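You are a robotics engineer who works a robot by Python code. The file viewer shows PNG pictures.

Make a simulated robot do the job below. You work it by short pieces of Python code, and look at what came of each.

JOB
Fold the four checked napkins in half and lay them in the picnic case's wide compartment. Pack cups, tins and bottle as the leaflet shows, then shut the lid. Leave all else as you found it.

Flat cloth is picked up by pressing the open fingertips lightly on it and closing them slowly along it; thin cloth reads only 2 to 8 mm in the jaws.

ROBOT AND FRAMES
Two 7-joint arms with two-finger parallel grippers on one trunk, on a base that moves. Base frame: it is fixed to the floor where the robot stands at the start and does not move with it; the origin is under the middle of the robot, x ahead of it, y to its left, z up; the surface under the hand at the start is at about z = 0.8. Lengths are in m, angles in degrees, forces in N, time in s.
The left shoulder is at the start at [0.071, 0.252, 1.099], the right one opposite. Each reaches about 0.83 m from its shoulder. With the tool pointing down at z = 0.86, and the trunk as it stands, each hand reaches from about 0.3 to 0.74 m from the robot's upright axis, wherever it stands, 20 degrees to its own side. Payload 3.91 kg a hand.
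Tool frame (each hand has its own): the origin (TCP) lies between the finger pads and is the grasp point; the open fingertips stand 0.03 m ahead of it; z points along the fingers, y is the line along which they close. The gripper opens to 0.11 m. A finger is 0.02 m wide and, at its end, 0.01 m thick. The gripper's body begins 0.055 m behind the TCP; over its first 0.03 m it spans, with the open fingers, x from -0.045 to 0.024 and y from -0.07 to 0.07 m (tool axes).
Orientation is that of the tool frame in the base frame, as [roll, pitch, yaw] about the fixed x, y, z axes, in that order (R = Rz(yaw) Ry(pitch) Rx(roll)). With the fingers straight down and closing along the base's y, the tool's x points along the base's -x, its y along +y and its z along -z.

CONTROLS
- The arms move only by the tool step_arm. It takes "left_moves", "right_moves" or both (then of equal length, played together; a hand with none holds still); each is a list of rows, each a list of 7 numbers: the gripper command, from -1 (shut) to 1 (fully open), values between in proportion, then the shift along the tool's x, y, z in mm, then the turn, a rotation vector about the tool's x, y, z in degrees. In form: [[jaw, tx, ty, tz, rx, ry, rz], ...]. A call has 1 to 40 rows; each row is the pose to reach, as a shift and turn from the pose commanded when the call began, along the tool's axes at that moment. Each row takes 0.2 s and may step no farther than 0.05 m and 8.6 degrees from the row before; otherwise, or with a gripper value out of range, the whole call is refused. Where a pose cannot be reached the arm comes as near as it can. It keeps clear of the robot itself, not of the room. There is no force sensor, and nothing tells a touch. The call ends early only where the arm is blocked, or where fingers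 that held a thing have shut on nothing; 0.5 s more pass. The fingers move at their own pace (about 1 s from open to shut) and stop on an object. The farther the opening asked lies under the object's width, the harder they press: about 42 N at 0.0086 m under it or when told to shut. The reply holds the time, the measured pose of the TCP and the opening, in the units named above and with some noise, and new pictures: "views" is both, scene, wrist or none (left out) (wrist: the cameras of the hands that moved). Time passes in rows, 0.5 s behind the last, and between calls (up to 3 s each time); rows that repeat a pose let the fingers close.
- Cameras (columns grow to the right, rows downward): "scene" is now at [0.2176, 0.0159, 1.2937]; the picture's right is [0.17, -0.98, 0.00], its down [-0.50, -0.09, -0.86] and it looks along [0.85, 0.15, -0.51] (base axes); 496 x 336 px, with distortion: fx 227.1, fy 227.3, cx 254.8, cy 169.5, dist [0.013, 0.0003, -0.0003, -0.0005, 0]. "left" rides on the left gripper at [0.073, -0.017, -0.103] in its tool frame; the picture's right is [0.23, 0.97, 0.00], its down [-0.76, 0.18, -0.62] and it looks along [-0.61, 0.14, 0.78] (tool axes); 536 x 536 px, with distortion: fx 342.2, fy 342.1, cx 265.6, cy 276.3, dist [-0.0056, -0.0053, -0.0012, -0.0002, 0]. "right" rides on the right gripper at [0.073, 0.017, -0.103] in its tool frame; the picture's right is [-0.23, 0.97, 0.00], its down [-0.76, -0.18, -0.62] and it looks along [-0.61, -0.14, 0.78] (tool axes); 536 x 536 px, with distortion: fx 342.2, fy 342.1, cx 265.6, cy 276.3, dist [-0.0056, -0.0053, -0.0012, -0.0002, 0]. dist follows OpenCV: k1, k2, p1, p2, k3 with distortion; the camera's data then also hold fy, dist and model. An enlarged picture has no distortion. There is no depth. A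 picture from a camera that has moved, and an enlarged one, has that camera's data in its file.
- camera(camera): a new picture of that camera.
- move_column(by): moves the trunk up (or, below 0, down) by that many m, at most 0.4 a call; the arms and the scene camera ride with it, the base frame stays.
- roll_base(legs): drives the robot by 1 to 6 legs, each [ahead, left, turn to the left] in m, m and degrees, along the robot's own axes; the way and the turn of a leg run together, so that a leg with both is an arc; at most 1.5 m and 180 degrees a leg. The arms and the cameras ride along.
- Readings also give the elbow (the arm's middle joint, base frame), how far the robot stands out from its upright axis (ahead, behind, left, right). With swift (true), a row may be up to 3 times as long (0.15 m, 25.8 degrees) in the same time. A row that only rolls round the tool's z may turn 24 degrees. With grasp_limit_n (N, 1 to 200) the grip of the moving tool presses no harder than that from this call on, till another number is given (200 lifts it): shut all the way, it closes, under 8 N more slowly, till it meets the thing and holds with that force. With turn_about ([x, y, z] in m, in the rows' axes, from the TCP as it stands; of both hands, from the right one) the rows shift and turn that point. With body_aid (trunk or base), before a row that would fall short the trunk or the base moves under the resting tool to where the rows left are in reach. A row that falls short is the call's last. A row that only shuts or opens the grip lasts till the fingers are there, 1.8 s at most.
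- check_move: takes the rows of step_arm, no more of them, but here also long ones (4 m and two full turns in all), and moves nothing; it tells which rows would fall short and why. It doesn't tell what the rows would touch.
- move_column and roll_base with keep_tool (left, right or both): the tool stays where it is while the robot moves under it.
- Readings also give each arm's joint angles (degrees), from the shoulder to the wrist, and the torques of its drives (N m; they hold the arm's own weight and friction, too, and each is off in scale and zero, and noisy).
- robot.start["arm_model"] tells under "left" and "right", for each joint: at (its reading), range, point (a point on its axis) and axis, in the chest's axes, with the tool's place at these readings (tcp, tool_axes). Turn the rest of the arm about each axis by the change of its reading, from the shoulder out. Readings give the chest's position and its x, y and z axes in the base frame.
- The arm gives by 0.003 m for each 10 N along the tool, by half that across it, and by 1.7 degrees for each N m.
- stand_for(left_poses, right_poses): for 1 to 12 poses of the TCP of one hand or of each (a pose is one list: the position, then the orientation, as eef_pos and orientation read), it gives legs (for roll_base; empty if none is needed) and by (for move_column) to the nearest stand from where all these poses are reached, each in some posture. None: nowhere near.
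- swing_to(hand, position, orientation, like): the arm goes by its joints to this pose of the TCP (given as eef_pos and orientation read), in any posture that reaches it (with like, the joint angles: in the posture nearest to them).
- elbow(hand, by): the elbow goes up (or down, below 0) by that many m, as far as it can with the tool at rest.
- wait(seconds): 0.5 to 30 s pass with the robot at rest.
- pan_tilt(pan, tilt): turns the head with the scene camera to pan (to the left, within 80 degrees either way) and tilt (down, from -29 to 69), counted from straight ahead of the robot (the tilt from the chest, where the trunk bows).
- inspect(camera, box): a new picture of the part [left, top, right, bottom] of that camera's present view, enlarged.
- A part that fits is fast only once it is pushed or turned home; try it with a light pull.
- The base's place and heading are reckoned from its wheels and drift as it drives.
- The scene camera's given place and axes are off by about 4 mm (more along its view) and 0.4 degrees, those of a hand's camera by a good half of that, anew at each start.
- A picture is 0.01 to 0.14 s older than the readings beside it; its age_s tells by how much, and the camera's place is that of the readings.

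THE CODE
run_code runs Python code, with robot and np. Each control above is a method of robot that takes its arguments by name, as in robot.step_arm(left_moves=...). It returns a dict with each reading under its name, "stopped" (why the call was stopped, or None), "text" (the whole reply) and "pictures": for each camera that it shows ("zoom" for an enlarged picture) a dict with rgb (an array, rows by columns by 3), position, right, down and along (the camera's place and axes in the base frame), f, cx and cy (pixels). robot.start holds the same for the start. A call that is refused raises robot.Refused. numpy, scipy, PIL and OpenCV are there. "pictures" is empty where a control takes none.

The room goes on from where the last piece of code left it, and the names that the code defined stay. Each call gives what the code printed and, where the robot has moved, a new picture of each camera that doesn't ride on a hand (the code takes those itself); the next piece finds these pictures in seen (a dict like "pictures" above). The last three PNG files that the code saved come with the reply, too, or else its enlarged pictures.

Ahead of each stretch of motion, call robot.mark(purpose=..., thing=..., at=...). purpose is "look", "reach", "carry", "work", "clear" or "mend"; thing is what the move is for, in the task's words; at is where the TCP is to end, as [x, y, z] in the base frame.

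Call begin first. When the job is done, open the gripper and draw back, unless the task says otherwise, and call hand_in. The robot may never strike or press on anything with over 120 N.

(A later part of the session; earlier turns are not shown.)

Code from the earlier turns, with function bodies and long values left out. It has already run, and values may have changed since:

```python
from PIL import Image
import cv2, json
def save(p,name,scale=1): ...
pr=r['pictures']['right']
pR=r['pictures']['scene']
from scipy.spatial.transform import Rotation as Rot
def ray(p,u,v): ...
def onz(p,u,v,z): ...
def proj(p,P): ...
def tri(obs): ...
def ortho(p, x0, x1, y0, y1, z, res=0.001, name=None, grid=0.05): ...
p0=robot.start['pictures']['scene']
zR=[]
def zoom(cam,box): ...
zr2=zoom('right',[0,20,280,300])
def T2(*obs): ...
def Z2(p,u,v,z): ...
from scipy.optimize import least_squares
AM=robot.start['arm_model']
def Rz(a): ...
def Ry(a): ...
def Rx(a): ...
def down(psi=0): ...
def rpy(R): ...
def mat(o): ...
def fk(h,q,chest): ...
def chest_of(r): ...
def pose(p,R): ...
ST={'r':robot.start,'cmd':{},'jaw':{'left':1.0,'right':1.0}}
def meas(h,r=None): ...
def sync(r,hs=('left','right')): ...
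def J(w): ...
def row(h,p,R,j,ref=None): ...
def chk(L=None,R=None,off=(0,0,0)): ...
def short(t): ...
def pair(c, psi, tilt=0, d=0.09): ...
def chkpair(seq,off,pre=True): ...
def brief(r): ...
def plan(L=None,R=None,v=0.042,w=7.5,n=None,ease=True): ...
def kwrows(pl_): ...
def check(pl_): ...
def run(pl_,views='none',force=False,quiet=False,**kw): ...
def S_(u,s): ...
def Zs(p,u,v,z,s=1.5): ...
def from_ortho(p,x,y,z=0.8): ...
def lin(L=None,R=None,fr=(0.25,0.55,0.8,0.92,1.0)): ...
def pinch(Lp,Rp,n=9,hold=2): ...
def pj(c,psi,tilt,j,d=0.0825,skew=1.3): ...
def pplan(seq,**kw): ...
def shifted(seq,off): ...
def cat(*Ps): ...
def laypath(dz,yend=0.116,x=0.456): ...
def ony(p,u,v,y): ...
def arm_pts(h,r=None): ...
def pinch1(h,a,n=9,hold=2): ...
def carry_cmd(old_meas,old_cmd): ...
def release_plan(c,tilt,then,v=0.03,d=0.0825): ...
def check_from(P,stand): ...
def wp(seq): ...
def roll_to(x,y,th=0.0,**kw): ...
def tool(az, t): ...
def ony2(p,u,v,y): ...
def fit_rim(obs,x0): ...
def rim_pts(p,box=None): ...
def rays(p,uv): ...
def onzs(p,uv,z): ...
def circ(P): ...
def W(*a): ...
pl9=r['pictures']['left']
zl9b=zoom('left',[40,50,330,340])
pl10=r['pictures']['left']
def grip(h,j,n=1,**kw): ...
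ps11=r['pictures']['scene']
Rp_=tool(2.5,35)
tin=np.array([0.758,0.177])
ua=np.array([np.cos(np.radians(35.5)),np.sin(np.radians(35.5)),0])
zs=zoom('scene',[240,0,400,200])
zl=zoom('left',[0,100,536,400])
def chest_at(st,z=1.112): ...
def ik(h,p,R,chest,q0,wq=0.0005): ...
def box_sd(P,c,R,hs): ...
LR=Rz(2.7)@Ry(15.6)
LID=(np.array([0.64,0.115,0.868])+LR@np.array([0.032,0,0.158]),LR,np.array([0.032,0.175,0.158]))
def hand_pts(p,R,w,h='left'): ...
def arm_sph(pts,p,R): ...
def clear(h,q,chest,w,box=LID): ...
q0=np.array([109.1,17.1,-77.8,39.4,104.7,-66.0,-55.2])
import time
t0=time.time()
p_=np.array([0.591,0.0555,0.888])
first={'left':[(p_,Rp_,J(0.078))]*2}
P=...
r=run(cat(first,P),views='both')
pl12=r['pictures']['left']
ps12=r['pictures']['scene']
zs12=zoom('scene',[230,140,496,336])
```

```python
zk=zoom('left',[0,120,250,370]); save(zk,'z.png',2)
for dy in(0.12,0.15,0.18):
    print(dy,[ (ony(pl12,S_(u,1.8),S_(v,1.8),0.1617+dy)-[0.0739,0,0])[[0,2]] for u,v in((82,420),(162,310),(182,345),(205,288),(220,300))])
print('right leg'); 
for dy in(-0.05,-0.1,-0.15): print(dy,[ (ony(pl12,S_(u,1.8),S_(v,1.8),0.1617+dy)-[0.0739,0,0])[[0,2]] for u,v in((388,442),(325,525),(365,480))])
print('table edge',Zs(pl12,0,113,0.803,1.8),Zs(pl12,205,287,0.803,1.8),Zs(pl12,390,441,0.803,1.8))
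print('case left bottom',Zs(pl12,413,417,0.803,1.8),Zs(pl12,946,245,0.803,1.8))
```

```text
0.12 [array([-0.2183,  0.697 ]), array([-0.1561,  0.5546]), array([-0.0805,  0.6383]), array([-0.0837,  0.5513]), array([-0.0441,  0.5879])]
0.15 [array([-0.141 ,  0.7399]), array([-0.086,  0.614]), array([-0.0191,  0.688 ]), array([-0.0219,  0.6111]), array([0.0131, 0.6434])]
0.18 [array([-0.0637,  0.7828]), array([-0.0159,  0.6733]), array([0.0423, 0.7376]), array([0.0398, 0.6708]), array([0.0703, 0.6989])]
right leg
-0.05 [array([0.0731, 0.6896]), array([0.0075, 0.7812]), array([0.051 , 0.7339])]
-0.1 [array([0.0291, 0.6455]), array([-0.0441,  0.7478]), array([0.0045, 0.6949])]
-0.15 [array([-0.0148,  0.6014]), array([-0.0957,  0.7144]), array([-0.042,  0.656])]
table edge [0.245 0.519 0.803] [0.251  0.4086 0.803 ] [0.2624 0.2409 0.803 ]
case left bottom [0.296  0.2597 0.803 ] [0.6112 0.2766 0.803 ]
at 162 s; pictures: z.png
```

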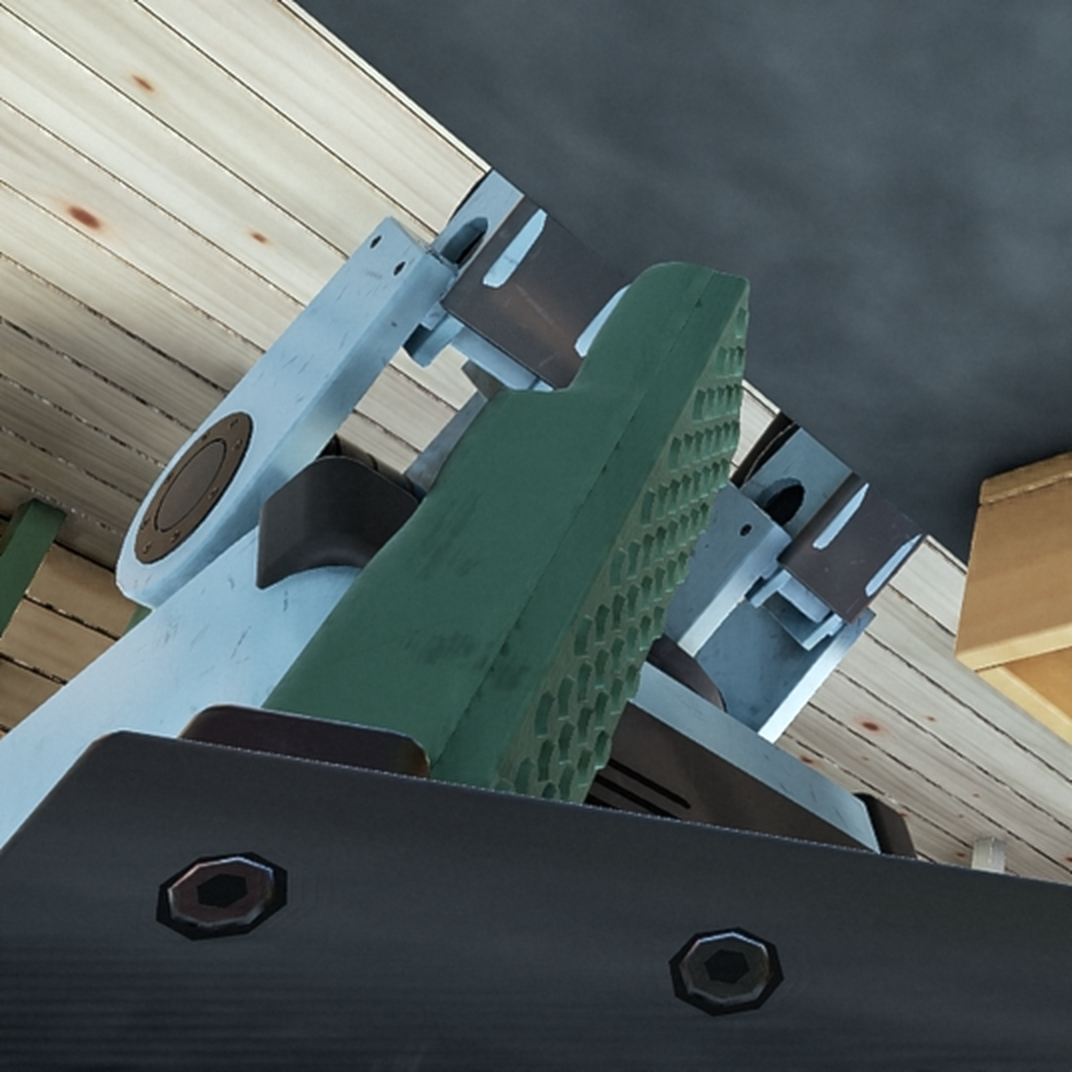

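```python
LR=Rz(3.0)@Ry(16)
LID=(np.array([0.628,0.105,0.868])+LR@np.array([0.033,0,0.158]),LR,np.array([0.033,0.175,0.158]))
tin=np.array([0.7565,0.175])
for az,t in((-144.5,45),(-138,42),(-138,48),(-132,42),(-132,48)):
    Rt=tool(az,t); g=np.r_[tin,0.887]-0.014*np.array([np.cos(np.radians(az)),np.sin(np.radians(az)),0])
    best=[]
    for th in(-25,-35,-45):
        bx=0.21-0.03*np.cos(np.radians(th))-0.15*abs(np.sin(np.radians(th)))
        for by in(0.28,0.32,0.36,0.40,0.44):
            st=(round(bx,3),by,th); ch=chest_at(st); q,e=ik('left',g,Rt,ch,np.array([109.1,25,-77.8,39.4,100,-90,-100.]))
            if e<0.01 and q[3]>22: best.append((clear('left',q,ch,0.085)[::-1],st,np.round(q)))
    best.sort(key=lambda b:-b[0][0])
    for b in best[:3]: print(az,t,np.round(b[0],3),b[1],b[2])
```

```text
-144.5 45 [-0.002  0.01 ] (np.float64(0.083), 0.32, -45) [101.  50. -68.  52. 120. -96. -98.]
-144.5 45 [-0.003  0.01 ] (np.float64(0.083), 0.36, -45) [103.  43. -67.  44. 118. -97. -98.]
-144.5 45 [-0.004  0.01 ] (np.float64(0.083), 0.28, -45) [ 99.  56. -69.  57. 123. -96. -99.]
-138 42 [0.004 0.007] (np.float64(0.083), 0.36, -45) [102.  48. -68.  54. 118. -89. -89.]
-138 42 [0.003 0.007] (np.float64(0.083), 0.32, -45) [100.  54. -69.  60. 120. -89. -90.]
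-138 42 [0.002 0.007] (np.float64(0.083), 0.4, -45) [104.  40. -68.  46. 115. -90. -90.]
-138 48 [0.012 0.005] (np.float64(0.083), 0.36, -45) [100.  47. -66.  50. 121. -91. -93.]
-138 48 [0.012 0.005] (np.float64(0.083), 0.32, -45) [ 98.  53. -66.  56. 124. -90. -93.]
-138 48 [0.009 0.005] (np.float64(0.083), 0.4, -45) [102.  39. -65.  41. 119. -92. -94.]
-132 42 [0.006 0.004] (np.float64(0.083), 0.36, -45) [101.  51. -68.  60. 118. -83. -83.]
-132 42 [0.006 0.004] (np.float64(0.083), 0.4, -45) [102.  44. -68.  53. 116. -84. -83.]
-132 42 [0.005 0.004] (np.float64(0.083), 0.32, -45) [ 99.  58. -69.  66. 121. -83. -84.]
-132 48 [0.018 0.002] (np.float64(0.083), 0.36, -45) [ 98.  51. -66.  57. 123. -84. -86.]
-132 48 [0.018 0.002] (np.float64(0.083), 0.4, -45) [100.  44. -65.  50. 120. -85. -86.]
-132 48 [0.017 0.002] (np.float64(0.083), 0.32, -45) [ 97.  57. -67.  62. 126. -84. -88.]
at 162 s; pictures: none, as the robot has not moved
```

```python
def overlay(p,name,sph=None,boxes=(),pts=None,s=2):
    im=cv2.resize(p['rgb'],None,fx=s,fy=s,interpolation=cv2.INTER_CUBIC).copy()
    f=lambda P:((proj(p,P)+.5)*s-.5)
    if sph is not None:
        for c,rr in zip(*sph):
            dep=(c-p['position'])@p['along']
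            if dep<0.08: continue
            v=c-p['position']; v/=np.linalg.norm(v); a=np.cross(v,[0,0,1]); a/=np.linalg.norm(a); b=np.cross(v,a)
            ring=c+rr*(np.outer(np.cos(np.linspace(0,6.283,40)),a)+np.outer(np.sin(np.linspace(0,6.283,40)),b))
            cv2.polylines(im,[f(ring).astype(np.int32)],True,(255,0,0),1)
    for c,R,hs in boxes:
        for ax in range(3):
            for s1 in(-1,1):
                for s2 in(-1,1):
                    L=np.zeros((30,3)); L[:,ax]=np.linspace(-1,1,30); o=[i for i in range(3) if i!=ax]; L[:,o[0]]=s1; L[:,o[1]]=s2
                    P=c+(L*hs)@R.T; P=P[(P-p['position'])@p['along']>0.03]
                    if len(P)>1:
                        uv=f(P); uv=uv[(np.abs(uv)<3000).all(1)]
                        if len(uv)>1: cv2.polylines(im,[uv.astype(np.int32)],False,(255,0,255),1)
    if pts is not None:
        for u,v in f(pts): cv2.circle(im,(int(u),int(v)),2,(255,255,0),-1)
    Image.fromarray(im).save(name)
pp,RR,pts=fk('left',[122.0,-6.4,-89.3,93.9,57.9,-97.4,100.5],chest_at((0.0739,0.1617,0.2)))
overlay(ps11,'a.png',arm_sph(pts,pp,RR),[LID])
pp,RR,pts=fk('left',ST['r']['left_joint angles'],chest_of(ST['r']))
overlay(ps12,'b.png',arm_sph(pts,pp,RR),[LID],hand_pts(pp,RR,0.085))
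TIN=(np.r_[tin,0.844],Rz(35.5),np.array([0.039,0.027,0.041]))
overlay(pl9,'c.png',None,[LID,TIN],s=1.6)
for az,t in((-144.5,45),(-140,45),(-136,45),(-140,40)):
    Rt=tool(az,t); g=np.r_[tin,0.885]+0.03*ua
    for st in((0.083,0.36,-45),(0.097,0.34,-35)):
        ch=chest_at(st); q,e=ik('left',g,Rt,ch,np.array([109.1,25,-77.8,39.4,100,-90,-100.]))
        print(az,t,st,'err %.3f'%e,np.round(q),np.round(clear('left',q,ch,0.08),3))
```

```text
-144.5 45 (0.083, 0.36, -45) err 0.000 [ 104.   41.  -67.   38.  117.  -99. -102.] [0.025 0.004]
-144.5 45 (0.097, 0.34, -35) err 0.000 [ 109.   20.  -68.   16.  112. -104. -111.] [ 0.025 -0.016]
-140 45 (0.083, 0.36, -45) err 0.000 [102.  44. -67.  44. 118. -94. -97.] [0.023 0.011]
-140 45 (0.097, 0.34, -35) err 0.000 [ 106.   27.  -68.   31.  114.  -98. -101.] [ 0.023 -0.001]
-136 45 (0.083, 0.36, -45) err 0.000 [101.  47. -67.  49. 119. -90. -92.] [0.021 0.017]
-136 45 (0.097, 0.34, -35) err 0.000 [105.  31. -67.  38. 115. -94. -95.] [0.021 0.008]
-140 40 (0.083, 0.36, -45) err 0.000 [103.  46. -69.  48. 115. -92. -94.] [0.025 0.004]
-140 40 (0.097, 0.34, -35) err 0.000 [107.  29. -70.  37. 112. -95. -98.] [ 0.025 -0.006]
at 162 s; pictures: a.png, b.png, c.png
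```

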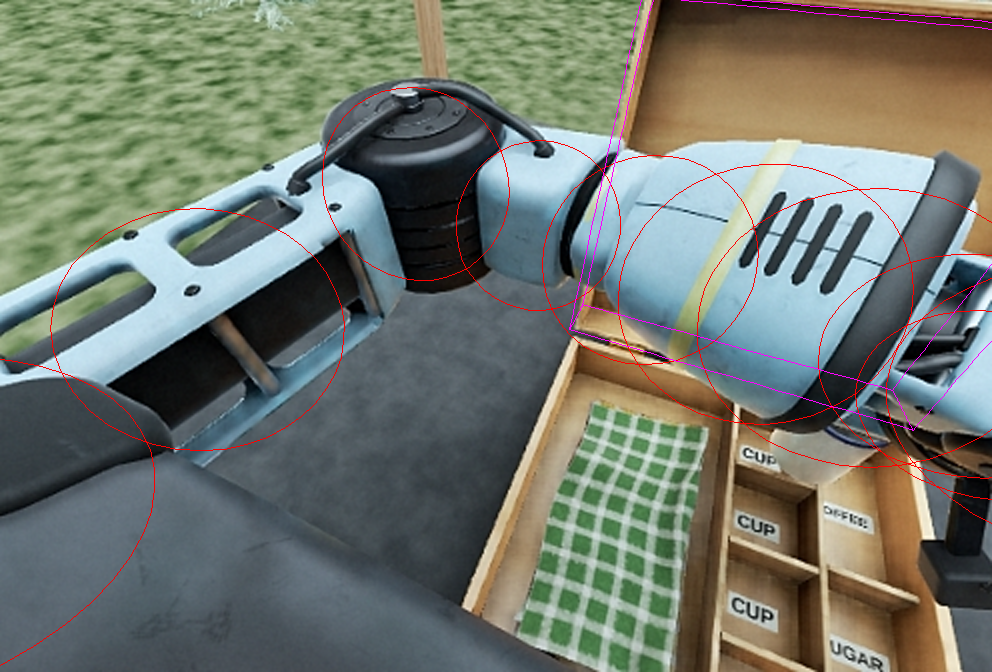

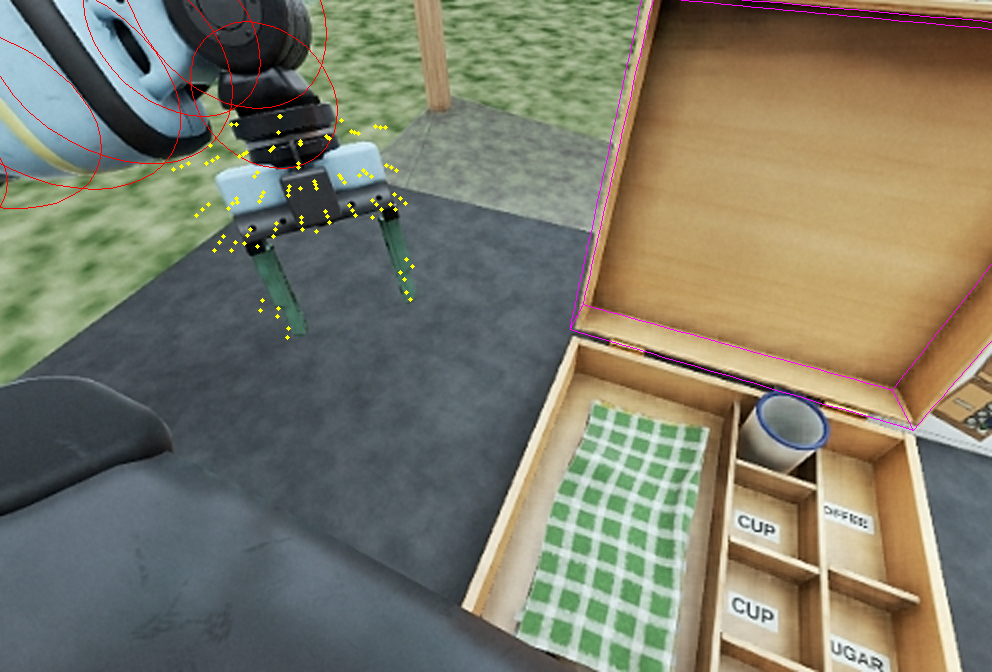

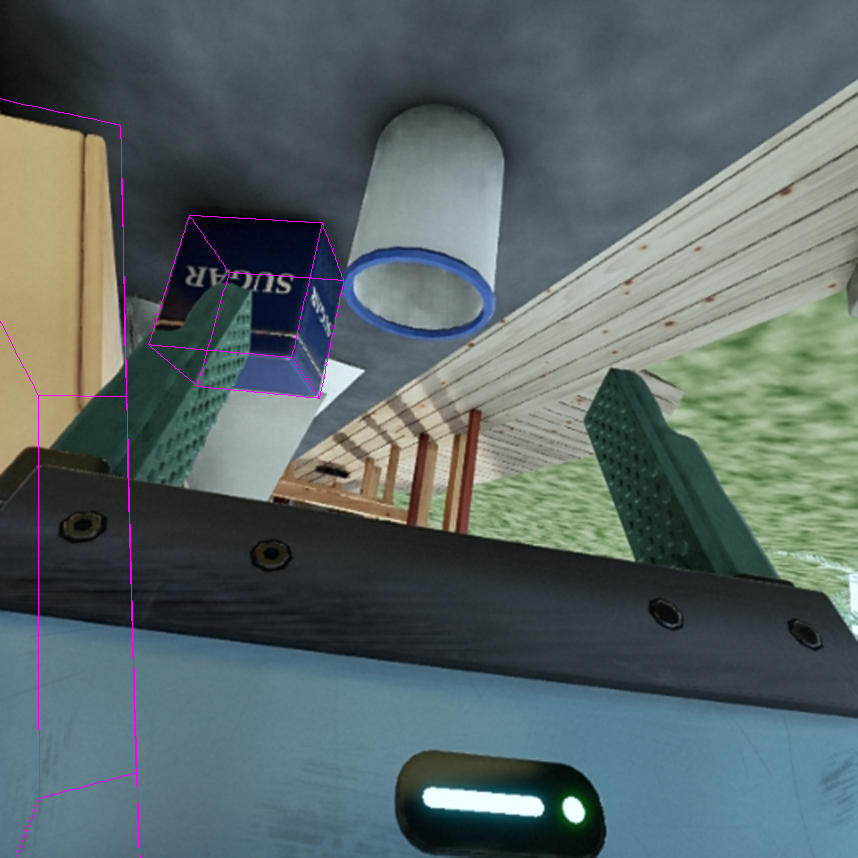

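```python
Rt=tool(-136,46); gt=np.r_[tin,0.885]+0.03*ua
robot.mark(purpose='reach',thing='sugar tin behind the lid',at=list(gt))
st=(0.085,0.365,-46)
path={'left':W(((0.63,0.48,0.98),tool(-130,30)),((0.78,0.40,0.94),tool(-130,44)),((0.81,0.27,0.93),Rt),(gt,Rt),(gt+[0.01,0.03,0.02],Rt),((0.77,0.38,0.93),tool(-120,46)),((0.6,0.46,0.99),tool(-60,46)))}
print(check_from(path,st))
r=run(plan(L=[((0.63,0.48,0.98),tool(-130,30),J(0.085))]),quiet=True)
r=roll_to(*st,keep_tool='left'); print(r['text'][:200]); print(r['left_elbow'],r['stands out'])
```

```text
left hand would fall short: row 7 (row 7: joint 4 at its end (1 is at the shoulder); short by 0.016 m and 5.0 degrees; the last pose is in reach with the trunk moved by -0.1 m)
t 170.7 stopped None base [0.0796, 0.3648, -46.5] chest [0.1194, 0.3239, 1.1122]
  left [0.629, 0.472, 0.9799] [179.9, 30.1, 49.3] w 0.0847 q [105.3, 112.1, -72.7, 117.6, 126.0, -84.7, -78.9] tq [1.72, 3.32, 10.1, -1.08, 0.58, 0.1, 0.05]
  right [0.1263, -0.1824, 1.0207] [-179.8, -0.1, 133.0] w 0.0908 q [142.6, 69.2, -97.2, 117.8, -76.0, 99.1, -130.4] tq [10.67, -4.53, 6.61, -0.55, -0.05, 0.09, 0.06]
t: 170.7
left_eef_pos: [0.629, 0.472, 0.9799]
left_orientation: [179.9, 30.1, 49.3]
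left_width: 0.0847
left_joint angles: [105.3, 112.1, -72.7, 117.6, 126.0, -84.7, -78.9]
left_joint torques: [1.72, 3
[0.482, 0.772, 1.135] [0.48, 0.3, 0.66, 0.62]
at 171 s; pictures: scene
```

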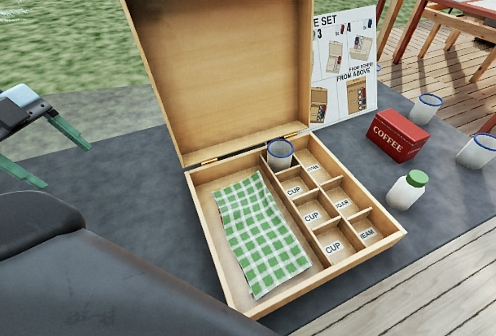

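```python
P=plan(L=[((0.73,0.44,0.96),tool(-130,38),J(0.085)),((0.805,0.36,0.945),tool(-132,44),J(0.085))],v=0.035)
r=run(P,views='both'); pl13=r['pictures']['left']
print(clear('left',r['left_joint angles'],chest_of(r),0.085),r['left_elbow'])
overlay(pl13,'c.png',None,[LID,TIN],s=2)
zl13=zoom('left',[100,80,400,380]); save(zl13,'z.png',2)
```

```text
t 173.0 stopped None base [0.0797, 0.3648, -46.5] chest [0.1197, 0.324, 1.1124]
  left [0.8046, 0.3598, 0.9446] [-180.0, 43.8, 47.8] w 0.0847 q [105.8, 73.2, -73.9, 62.3, 128.8, -95.4, -94.7] tq [8.86, 3.78, 10.13, -0.09, 0.72, -0.16, 0.07]
  right [0.1268, -0.1823, 1.0207] [-179.8, -0.1, 133.1] w 0.0908 q [142.6, 69.2, -97.2, 117.8, -76.1, 99.1, -130.4] tq [10.59, -4.47, 6.53, -0.39, -0.02, 0.05, 0.06]
  err left [-0.4 -0.2 -0.4]
(np.float64(0.0859208522493908), np.float64(0.13414078840108135)) [0.624, 0.609, 1.0811]
at 173 s; pictures: scene, c.png, z.png
```

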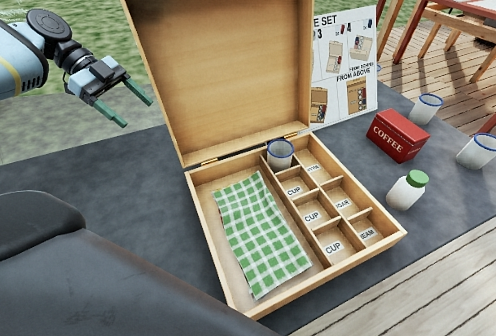

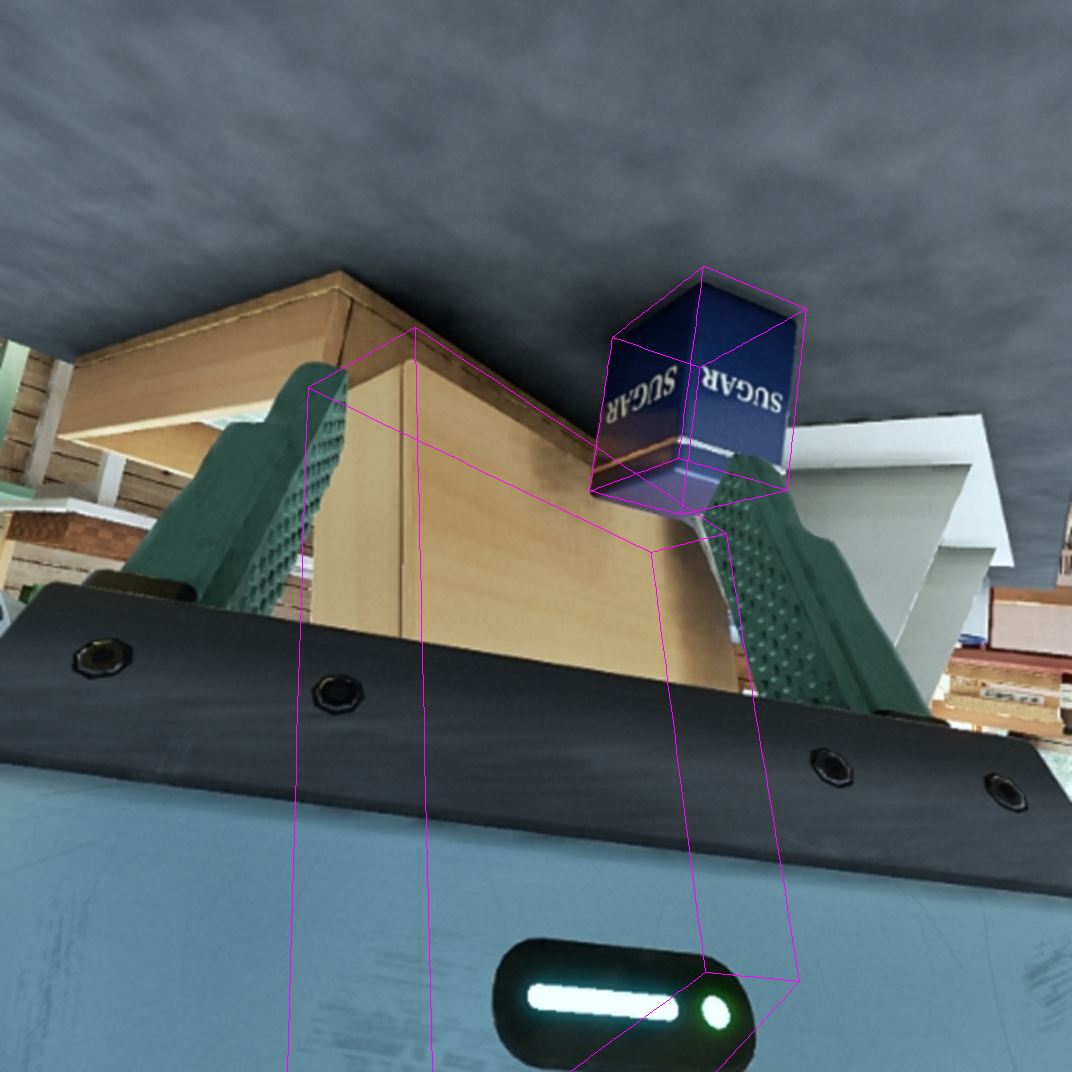

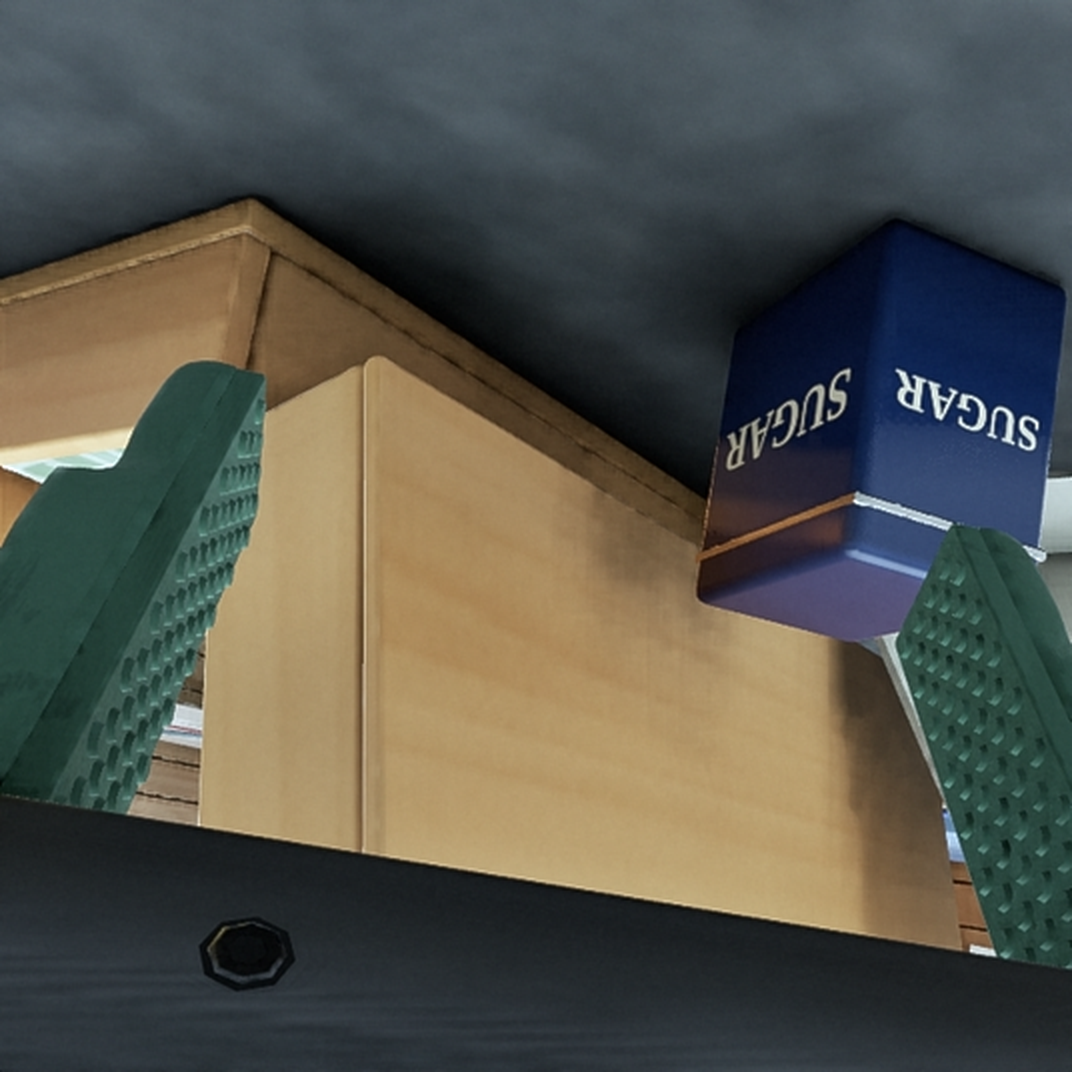

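```python
def fit_box(obs,x0,hs,free_z=True):
    # obs: (picture, u, v, local point); x = cx, cy, z0, yaw
    def res(x):
        out=[]
        for p,u,v,l in obs:
            out+=list(proj(p,np.array([x[0],x[1],x[2]])+Rz(x[3])@np.array(l))[0]-[u,v])
        return np.r_[out,(x[2]-x0[2])*(100 if free_z else 1e4)]
    s=least_squares(res,x0); return s.x,np.round(s.fun,1)
a_,b_=0.0385,0.0268
obs=[(zl13,S_(u,2),S_(v,2),l) for u,v,l in((897,216,(a_,b_,0)),(737,329,(-a_,b_,0)),(1068,289,(a_,-b_,0)),(855,497,(a_+.001,b_+.001,0.069)),(697,558,(-a_-.001,b_+.001,0.069)),(1047,556,(a_+.001,-b_-.001,0.069)))]
x,res=fit_box(obs,[0.7565,0.175,0.803,35.5],None); print(x,res)
print('case corner',Z2(zl13,250,196,x[2]),'lid corner ray at y .27',ony2(zl13,378,357,0.268),ony2(zl13,385,853,0.268))
tin2=x[:2]; ua=np.array([np.cos(np.radians(x[3])),np.sin(np.radians(x[3])),0]); ztab=x[2]
LID=(LID[0]+np.r_[tin2-tin,ztab-0.803]+[-0.003,-0.003,0],LID[1],LID[2])
TIN=(np.r_[tin2,ztab+0.041],Rz(x[3]),np.array([0.039,0.027,0.041]))
overlay(pl13,'c.png',None,[LID,TIN],s=2)
gt=np.r_[tin2,ztab+0.082]+0.029*ua
q=np.array(ST['r']['left_joint angles']); ch=chest_of(ST['r'])
for az in(-136,-140):
  Rt=tool(az,46); q=np.array(ST['r']['left_joint angles'])
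  for p in([0.815,0.29,0.935],gt-0.05*Rt[:,2],gt):
    q,e=ik('left',np.array(p),Rt,ch,q); print(az,p,e,np.round(q),np.round(clear('left',q,ch,0.08),3))
```

```text
[ 0.753   0.1686  0.8049 34.6039] [-1.1  0.3 -1.3  1.9  1.1  0.5  1.  -1.4 -0.5  0.2  0.5 -1.   0.2]
case corner [0.613  0.2724 0.8049] lid corner ray at y .27 [0.6676 0.268  0.8547] [0.6981 0.268  0.9697]
-136 [0.815, 0.29, 0.935] 4.284276155647289e-05 [108.  60. -75.  49. 128. -98. -98.] [0.046 0.094]
-136 [0.8028 0.2101 0.9216] 1.2272658288686201e-05 [108.  50. -75.  44. 126. -94. -95.] [0.033 0.031]
-136 [0.7769 0.1851 0.8869] 2.2975088055147347e-05 [104.  50. -75.  52. 127. -86. -93.] [0.016 0.015]
-140 [0.815, 0.29, 0.935] 6.741713470804224e-05 [ 109.   57.  -75.   44.  127. -102. -102.] [0.049 0.088]
-140 [0.8044 0.2082 0.9216] 2.6081019389084173e-05 [ 110.   46.  -76.   37.  125.  -98. -100.] [0.036 0.023]
-140 [0.7769 0.1851 0.8869] 3.280533950666484e-05 [105.  48. -76.  47. 126. -91. -97.] [0.018 0.009]
at 173 s; pictures: c.png
```

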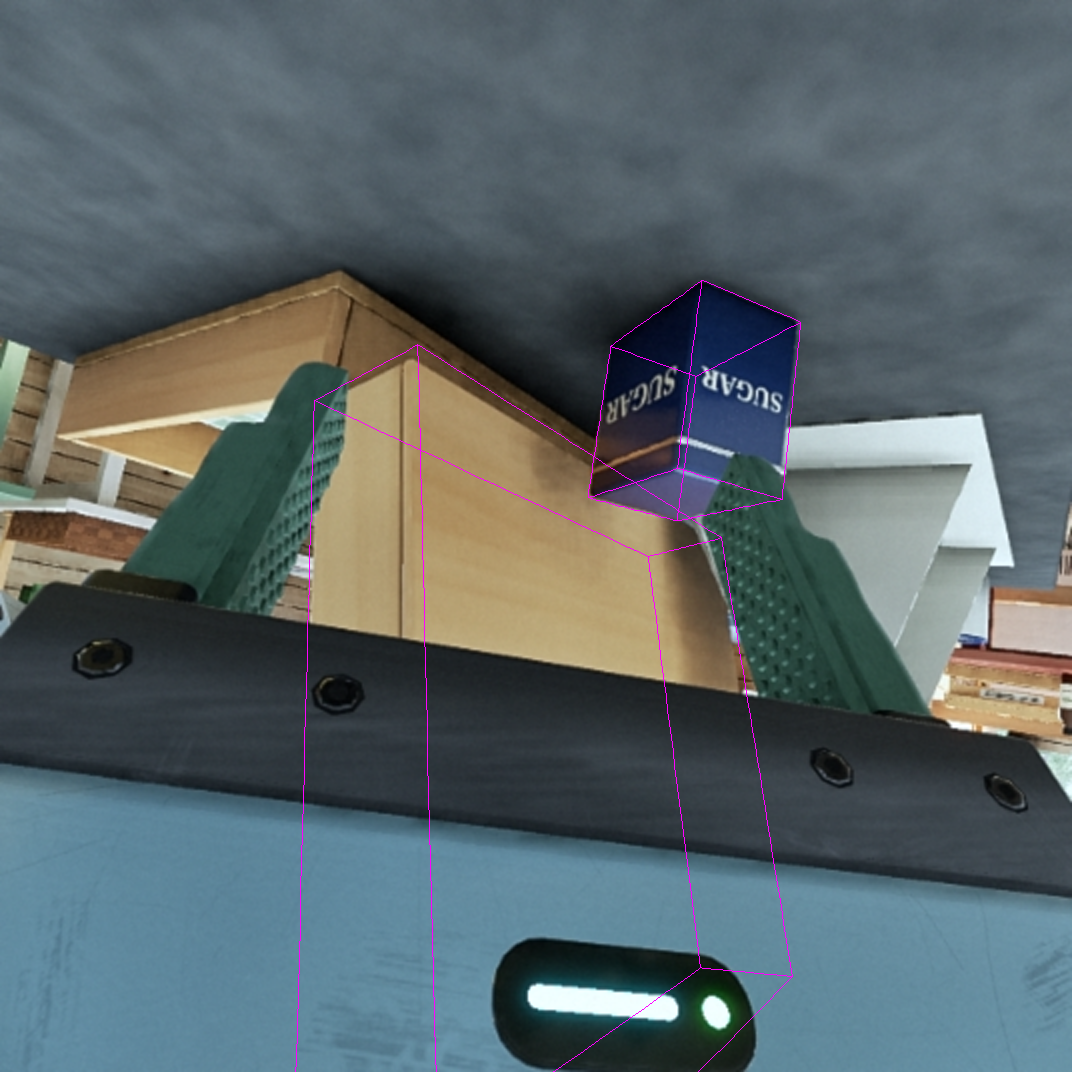

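```python
Rt=tool(-137,46)
P=plan(L=[((0.815,0.28,0.935),Rt,J(0.085)),(gt-0.05*Rt[:,2],Rt,J(0.085))],v=0.03)
r=run(P,views='wrist'); pl14=r['pictures']['left']
print(clear('left',r['left_joint angles'],chest_of(r),0.085),r['left_elbow'])
q,e=ik('left',gt,Rt,chest_of(r),np.array(r['left_joint angles'])); print(np.round(clear('left',q,chest_of(r),0.085),3))
overlay(pl14,'c.png',None,[LID,TIN],np.array([gt,gt+0.03*Rt[:,2]+0.0425*Rt[:,1],gt+0.03*Rt[:,2]-0.0425*Rt[:,1]]),s=2)
```

```text
t 175.1 stopped None base [0.0797, 0.3648, -46.5] chest [0.1197, 0.3239, 1.1122]
  left [0.8029, 0.2097, 0.9217] [-179.8, 45.9, 43.4] w 0.0847 q [108.3, 49.6, -74.8, 43.3, 125.9, -94.8, -95.6] tq [12.41, 2.46, 8.15, 0.97, 0.9, -0.04, 0.12]
  right [0.1267, -0.1823, 1.0207] [-179.8, -0.1, 133.1] w 0.0908 q [142.6, 69.2, -97.2, 117.8, -76.0, 99.1, -130.4] tq [10.92, -4.29, 6.82, -0.77, -0.06, 0.09, 0.05]
  err left [-0.2896  0.0937  0.0571]
(np.float64(0.0318378826709554), np.float64(0.029809195219605858)) [0.6462, 0.4749, 1.063]
[0.015 0.014]
at 175 s; pictures: scene, c.png
```

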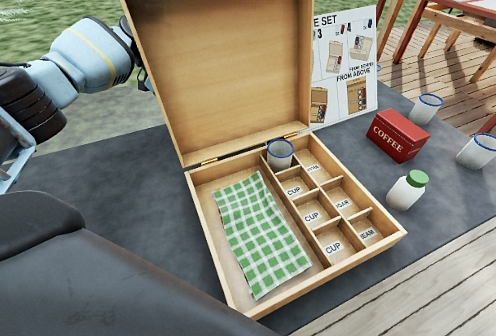

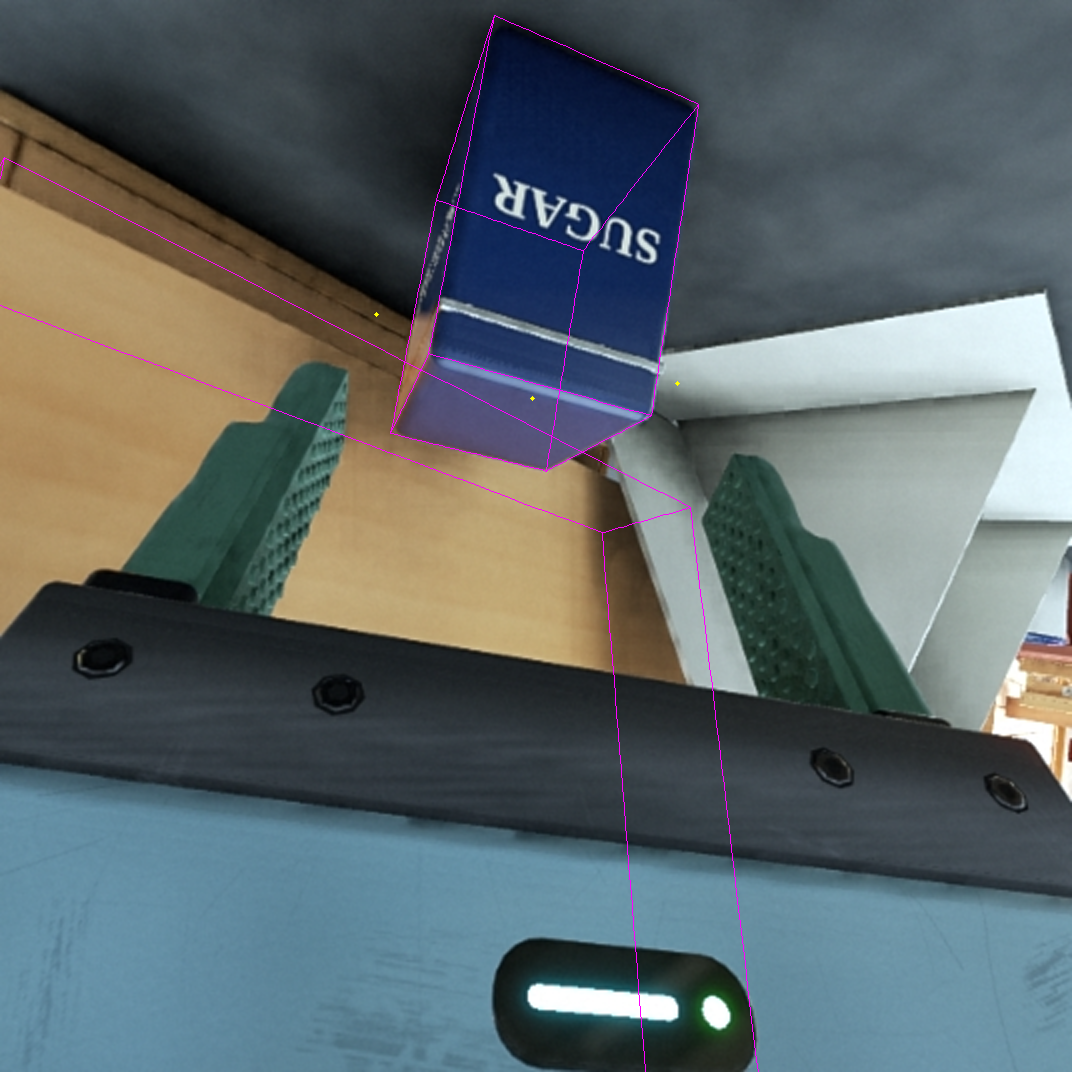

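```python
gt2=gt+[0,-0.001,-0.002]
r=run(plan(L=[(gt2,Rt,J(0.078))],v=0.02))
e=np.linalg.norm(meas('left')[0]-gt2)
if e<0.002:
    r=grip('left',-1,grasp_limit_n=28,views='wrist'); save(r['pictures']['left'],'l.png',1.5)
```

```text
t 176.4 stopped None base [0.0797, 0.3648, -46.5] chest [0.1197, 0.3239, 1.1122]
  left [0.7766, 0.1843, 0.8849] [-179.9, 45.9, 43.3] w 0.0787 q [103.2, 49.6, -73.7, 50.6, 125.5, -87.6, -93.0] tq [12.73, 3.17, 8.83, 0.62, 0.86, -0.13, 0.07]
  right [0.1267, -0.1824, 1.0207] [-179.8, -0.1, 133.1] w 0.0908 q [142.6, 69.2, -97.2, 117.8, -76.0, 99.1, -130.4] tq [10.8, -4.48, 6.4, -0.21, -0.06, 0.1, 0.1]
  err left [-0.285   0.2231 -0.01  ]
t 178.2 stopped None base [0.0797, 0.3648, -46.5] chest [0.1198, 0.3241, 1.1122]
  left [0.7771, 0.1845, 0.8852] [-179.8, 45.9, 43.0] w 0.0559 q [103.4, 49.3, -73.7, 49.9, 125.4, -88.3, -93.4] tq [12.63, 2.8, 8.79, 0.53, 0.97, -0.24, 0.07]
  right [0.1268, -0.1822, 1.0208] [-179.8, -0.1, 133.1] w 0.0908 q [142.6, 69.2, -97.2, 117.8, -76.0, 99.1, -130.4] tq [10.64, -3.88, 6.55, -0.76, -0.09, 0.09, 0.12]
  err left [0.215  0.4231 0.29  ]
at 178 s; pictures: scene, l.png
```

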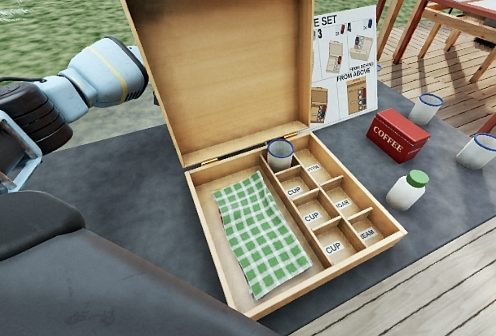

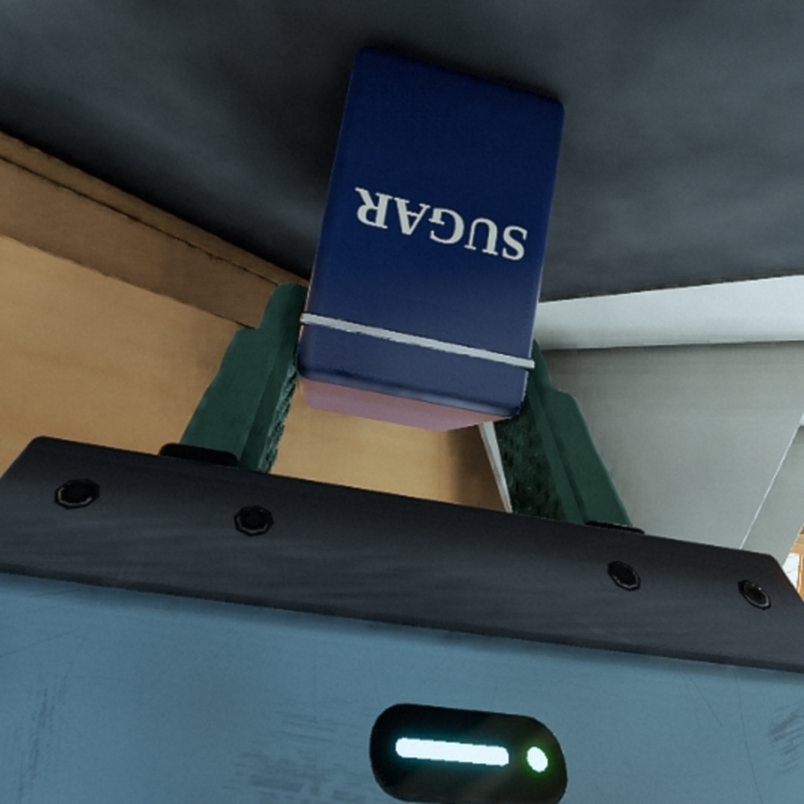

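```python
robot.mark(purpose='carry',thing='sugar tin',at=[0.615,0.415,1.0])
P=plan(L=[(gt2+[0.018,0.03,0.025],Rt,-1),((0.805,0.32,0.93),tool(-133,46),-1),((0.75,0.42,0.96),tool(-115,46),-1),((0.615,0.425,1.0),tool(-86,46),-1)],v=0.035)
q=np.array(ST['r']['left_joint angles']); ch=chest_of(ST['r']); cl=[]
for p,R,j in P['left']:
    q,e=ik('left',p,R,ch,q); cl.append(min(clear('left',q,ch,0.056)))
print(np.round(cl,3))
r=run(P,views='both'); save(r['pictures']['left'],'l.png',1.3)
ps15=r['pictures']['scene']; zs15=zoom('scene',[340,40,496,220]); save(zs15,'z.png',2)
```

```text
[0.019 0.033 0.04  0.043 0.049 0.064 0.086 0.098 0.098 0.094 0.094 0.1   0.106 0.108]
t 181.6 stopped None base [0.0797, 0.3648, -46.5] chest [0.1202, 0.3242, 1.1122]
  left [0.6148, 0.425, 0.9991] [-179.8, 46.0, 94.1] w 0.0559 q [96.7, 127.1, -72.1, 134.9, 131.4, -42.9, -46.7] tq [0.24, 4.85, 10.56, -1.45, 0.56, 0.72, 0.12]
  right [0.1271, -0.1822, 1.0209] [-179.8, -0.1, 133.1] w 0.0908 q [142.6, 69.2, -97.2, 117.8, -76.0, 99.1, -130.4] tq [11.32, -4.58, 6.62, -0.51, -0.08, 0.09, 0.15]
  err left [-0.2  0.  -0.9]
at 182 s; pictures: scene, l.png, z.png
```

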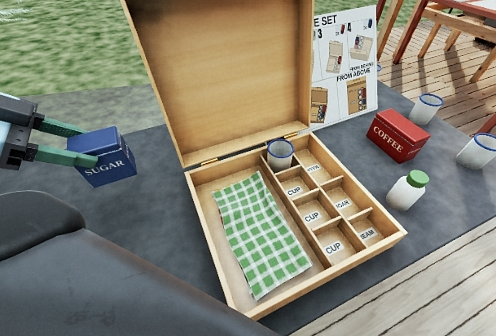

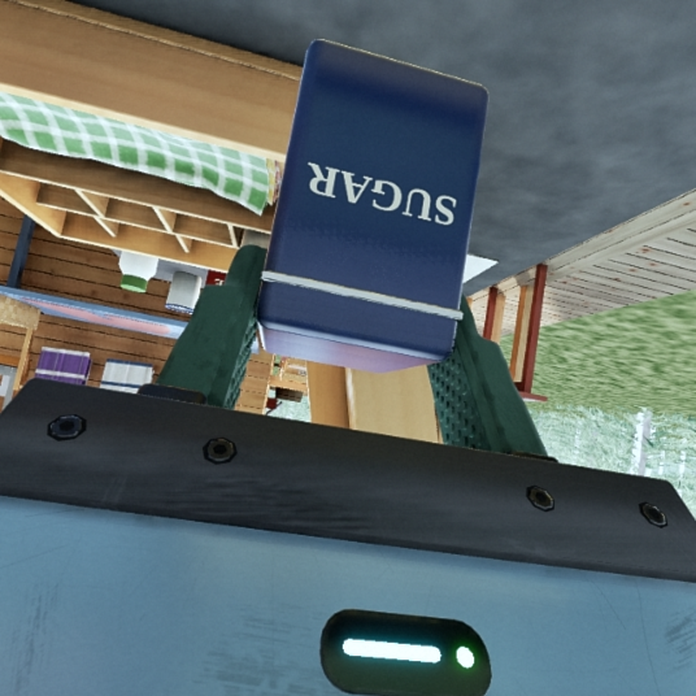

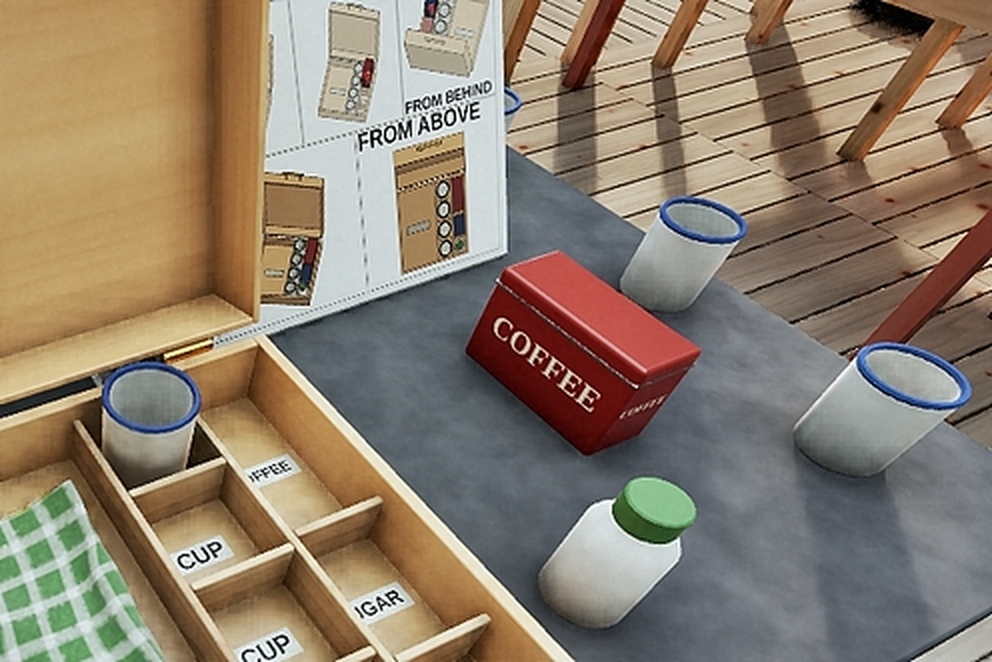

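```python
print('cup1',circ(onzs(zs15,rim_pts(zs15,[420,165,492,210]),0.877)),'cup2',circ(onzs(zs15,rim_pts(zs15,[325,95,378,126]),0.877)),'cup4',circ(onzs(zs15,rim_pts(zs15,[48,178,104,220]),0.888)))
print('start: cup3',circ(onzs(zR[1],rim_pts(zR[1],[138,38,175,64]),0.877)),circ(onzs(pr,rim_pts(pr,[140,328,178,356]),0.876)))
print('leaflet now',Z2(zs15,508,253,0.803),'start',Z2(zR[1],322,290,0.80),Z2(zr2,662,932,0.798))
print('leaflet top right', tri([(p0,462,140),(pR,253,0)]), tri([(p0,462,140),(ps15,376,4)]))
print('tin',Z2(zs15,588,455,0.803),Z2(zs15,467,353,0.803),Z2(zs15,640,434,0.803))
print('cells',[Z2(zs15,u,v,0.847) for u,v in((130,493),(224,463),(196,587),(293,549),(380,500),(297,532),(488,620))])
```

```text
cup1 [ 0.4163 -0.4522  0.0297] cup2 [ 0.6072 -0.4737  0.0293] cup4 [0.5794 0.0416 0.0294]
start: cup3 [ 0.8146 -0.4673  0.0291] [ 0.8145 -0.4645  0.0289]
leaflet now [ 0.7006 -0.3938  0.803 ] start [ 0.6821 -0.4058  0.8   ] [ 0.6813 -0.4023  0.798 ]
leaflet top right (array([ 0.8389, -0.4059,  1.0603]), [0.0022, 0.0022]) (array([ 0.938 , -0.472 ,  1.0314]), [0.0057, 0.0057])
tin [ 0.4782 -0.2753  0.803 ] [ 0.6024 -0.2666  0.803 ] [ 0.4801 -0.3276  0.803 ]
cells [array([0.54  , 0.0717, 0.847 ]), array([0.54  , 0.0031, 0.847 ]), array([0.4611, 0.0657, 0.847 ]), array([ 0.4633, -0.002 ,  0.847 ]), array([ 0.4755, -0.0742,  0.847 ]), array([ 0.4734, -0.0112,  0.847 ]), array([ 0.3794, -0.079 ,  0.847 ])]
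at 182 s; pictures: none, as the robot has not moved
```

```python
def relW(h,st,*a):
    # start from the hand's present pose carried to that stand
    return {h:W(*a)}
c3=np.array([0.835,-0.455,0.874])
for st in((0.05,-0.06,0),(0.07,-0.08,0),(0.07,-0.10,0),(0.09,-0.10,0),(0.07,-0.10,8),(0.08,-0.14,12)):
  for az,t in((25,40),):
    Rg=tool(az,t)
    pA={'right':W(((0.62,-0.50,0.98),tool(az,25)),(c3-0.08*Rg[:,2],Rg),(c3,Rg),(c3+[-0.04,-0.04,0.06],Rg),((0.6,-0.45,1.0),Rg),((0.5,-0.1,0.99),tool(10,t)),((0.503,0.037,0.96),tool(2,t)),((0.503,0.037,0.885),tool(2,t)))}
    print(st,'cup3:',check_from(pA,st))
  pB={'right':W(((0.42,-0.45,0.97),down(0)),((0.42,-0.45,0.87),down(0)),((0.42,-0.2,0.97),down(0)),((0.349,0.029,0.965),down(2)),((0.349,0.029,0.88),down(2)))}
  print('      c1:',check_from(pB,st))
```

```text
(0.05, -0.06, 0) cup3: right hand would fall short: row 1, 2, 3, 4, 5 (row 1: joint 7 at its end (1 is at the shoulder); short by 0.034 m and 7.0 degrees; another posture of the arm reaches the last pose)
      c1: every row is in reach
(0.07, -0.08, 0) cup3: right hand would fall short: row 1, 2, 3, 4, 5 (row 1: joint 7 at its end (1 is at the shoulder); short by 0.016 m and 4.0 degrees; another posture of the arm reaches the last pose)
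      c1: every row is in reach
(0.07, -0.1, 0) cup3: right hand would fall short: row 1, 2, 3, 4, 5 (row 1: joint 7 at its end (1 is at the shoulder); short by 0.005 m and 1.0 degrees; another posture of the arm reaches the last pose)
      c1: every row is in reach
(0.09, -0.1, 0) cup3: right hand would fall short: row 2, 3, 4, 5 (row 2: joint 7 at its end (1 is at the shoulder); short by 0.155 m and 13.0 degrees; another posture of the arm reaches the last pose)
      c1: right hand would fall short: row 4 (row 4: the arm would meet the robot's body; short by 0.042 m and 0.0 degrees; another posture of the arm reaches the last pose)
(0.07, -0.1, 8) cup3: right hand would fall short: row 1, 2, 3, 4, 5 (row 1: joint 7 at its end (1 is at the shoulder); short by 0.007 m and 1.0 degrees; another posture of the arm reaches the last pose)
      c1: right hand would fall short: row 3, 4, 5 (row 3: joint 4 at its end (1 is at the shoulder); short by 0.232 m and 0.0 degrees; another posture of the arm reaches the last pose)
(0.08, -0.14, 12) cup3: right hand would fall short: row 2, 3, 4, 6, 7 (row 2: joint 7 at its end (1 is at the shoulder); short by 0.023 m and 2.0 degrees; another posture of the arm reaches the last pose)
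      c1: right hand would fall short: row 1, 2, 3, 4, 5 (row 1: joint 4 at its end (1 is at the shoulder); short by 0.025 m and 2.0 degrees; another posture of the arm reaches the last pose)
at 182 s; pictures: scene
```

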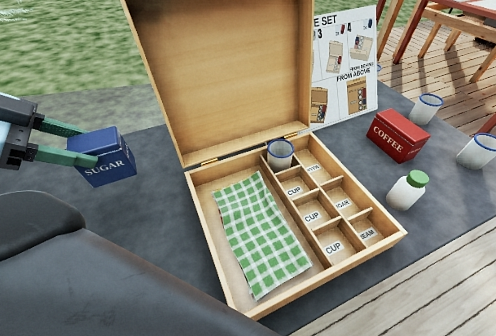

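```python
def toolf(az,t): return tool(az,t)@Rz(180)
LEAF=(np.array([0.70,-0.16,0.803])+Rz(2.5)@Ry(24)@np.array([0.004,0,0.14]),Rz(2.5)@Ry(24),np.array([0.004,0.235,0.14]))
for st in((0.05,-0.06,0),(0.07,-0.08,0),(0.07,-0.10,0),(0.08,-0.09,0)):
  for az,t in((30,40),(38,45)):
    Rg=toolf(az,t)
    pA={'right':W(((0.55,-0.45,1.0),down(-80)),((0.66,-0.52,0.98),toolf(az,25)),(c3-0.08*Rg[:,2],Rg),(c3,Rg),(c3+[-0.04,-0.04,0.06],Rg),((0.6,-0.45,1.0),Rg),((0.5,-0.1,0.99),toolf(10,t)),((0.503,0.037,0.96),toolf(2,t)),((0.503,0.037,0.885),toolf(2,t)))}
    ch=chest_at(st); q,e=ik('right',c3,Rg,ch,np.array([120,30,-100,40,-70,60,0.]))
    print(st,az,t,np.round(q),np.round(clear('right',q,ch,0.085,LEAF),3),'cup3:',check_from(pA,st))
  pB={'right':W(((0.5,-0.45,1.0),down(-80)),((0.42,-0.45,0.97),down(-178)),((0.42,-0.45,0.87),down(-178)),((0.42,-0.2,0.97),down(-178)),((0.349,0.029,0.965),down(-178)),((0.349,0.029,0.88),down(-178)))}
  print('      c1:',check_from(pB,st))
overlay(ps15,'a.png',None,[LEAF,LID])
```

```text
(0.05, -0.06, 0) 30 40 [111.  23. -85.  11. -61.  55. -55.] [0.011 0.067] cup3: every row is in reach
(0.05, -0.06, 0) 38 45 [110.  25. -81.  11. -55.  57. -67.] [0.016 0.079] cup3: right hand would fall short: row 4 (row 4: the arm is stretched; short by 0.02 m and 0.0 degrees; another posture of the arm reaches the last pose)
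      c1: every row is in reach
(0.07, -0.08, 0) 30 40 [112.  36. -91.  39. -67.  47. -37.] [0.014 0.067] cup3: every row is in reach
(0.07, -0.08, 0) 38 45 [109.  35. -83.  33. -60.  51. -55.] [0.021 0.082] cup3: every row is in reach
      c1: every row is in reach
(0.07, -0.1, 0) 30 40 [112.  36. -92.  43. -69.  46. -33.] [0.014 0.067] cup3: every row is in reach
(0.07, -0.1, 0) 38 45 [109.  35. -84.  38. -62.  49. -50.] [0.021 0.082] cup3: every row is in reach
      c1: every row is in reach
(0.08, -0.09, 0) 30 40 [113.  39. -93.  47. -69.  45. -31.] [0.014 0.067] cup3: every row is in reach
(0.08, -0.09, 0) 38 45 [108.  39. -84.  42. -62.  48. -49.] [0.021 0.082] cup3: every row is in reach
      c1: every row is in reach
at 182 s; pictures: scene, a.png
```

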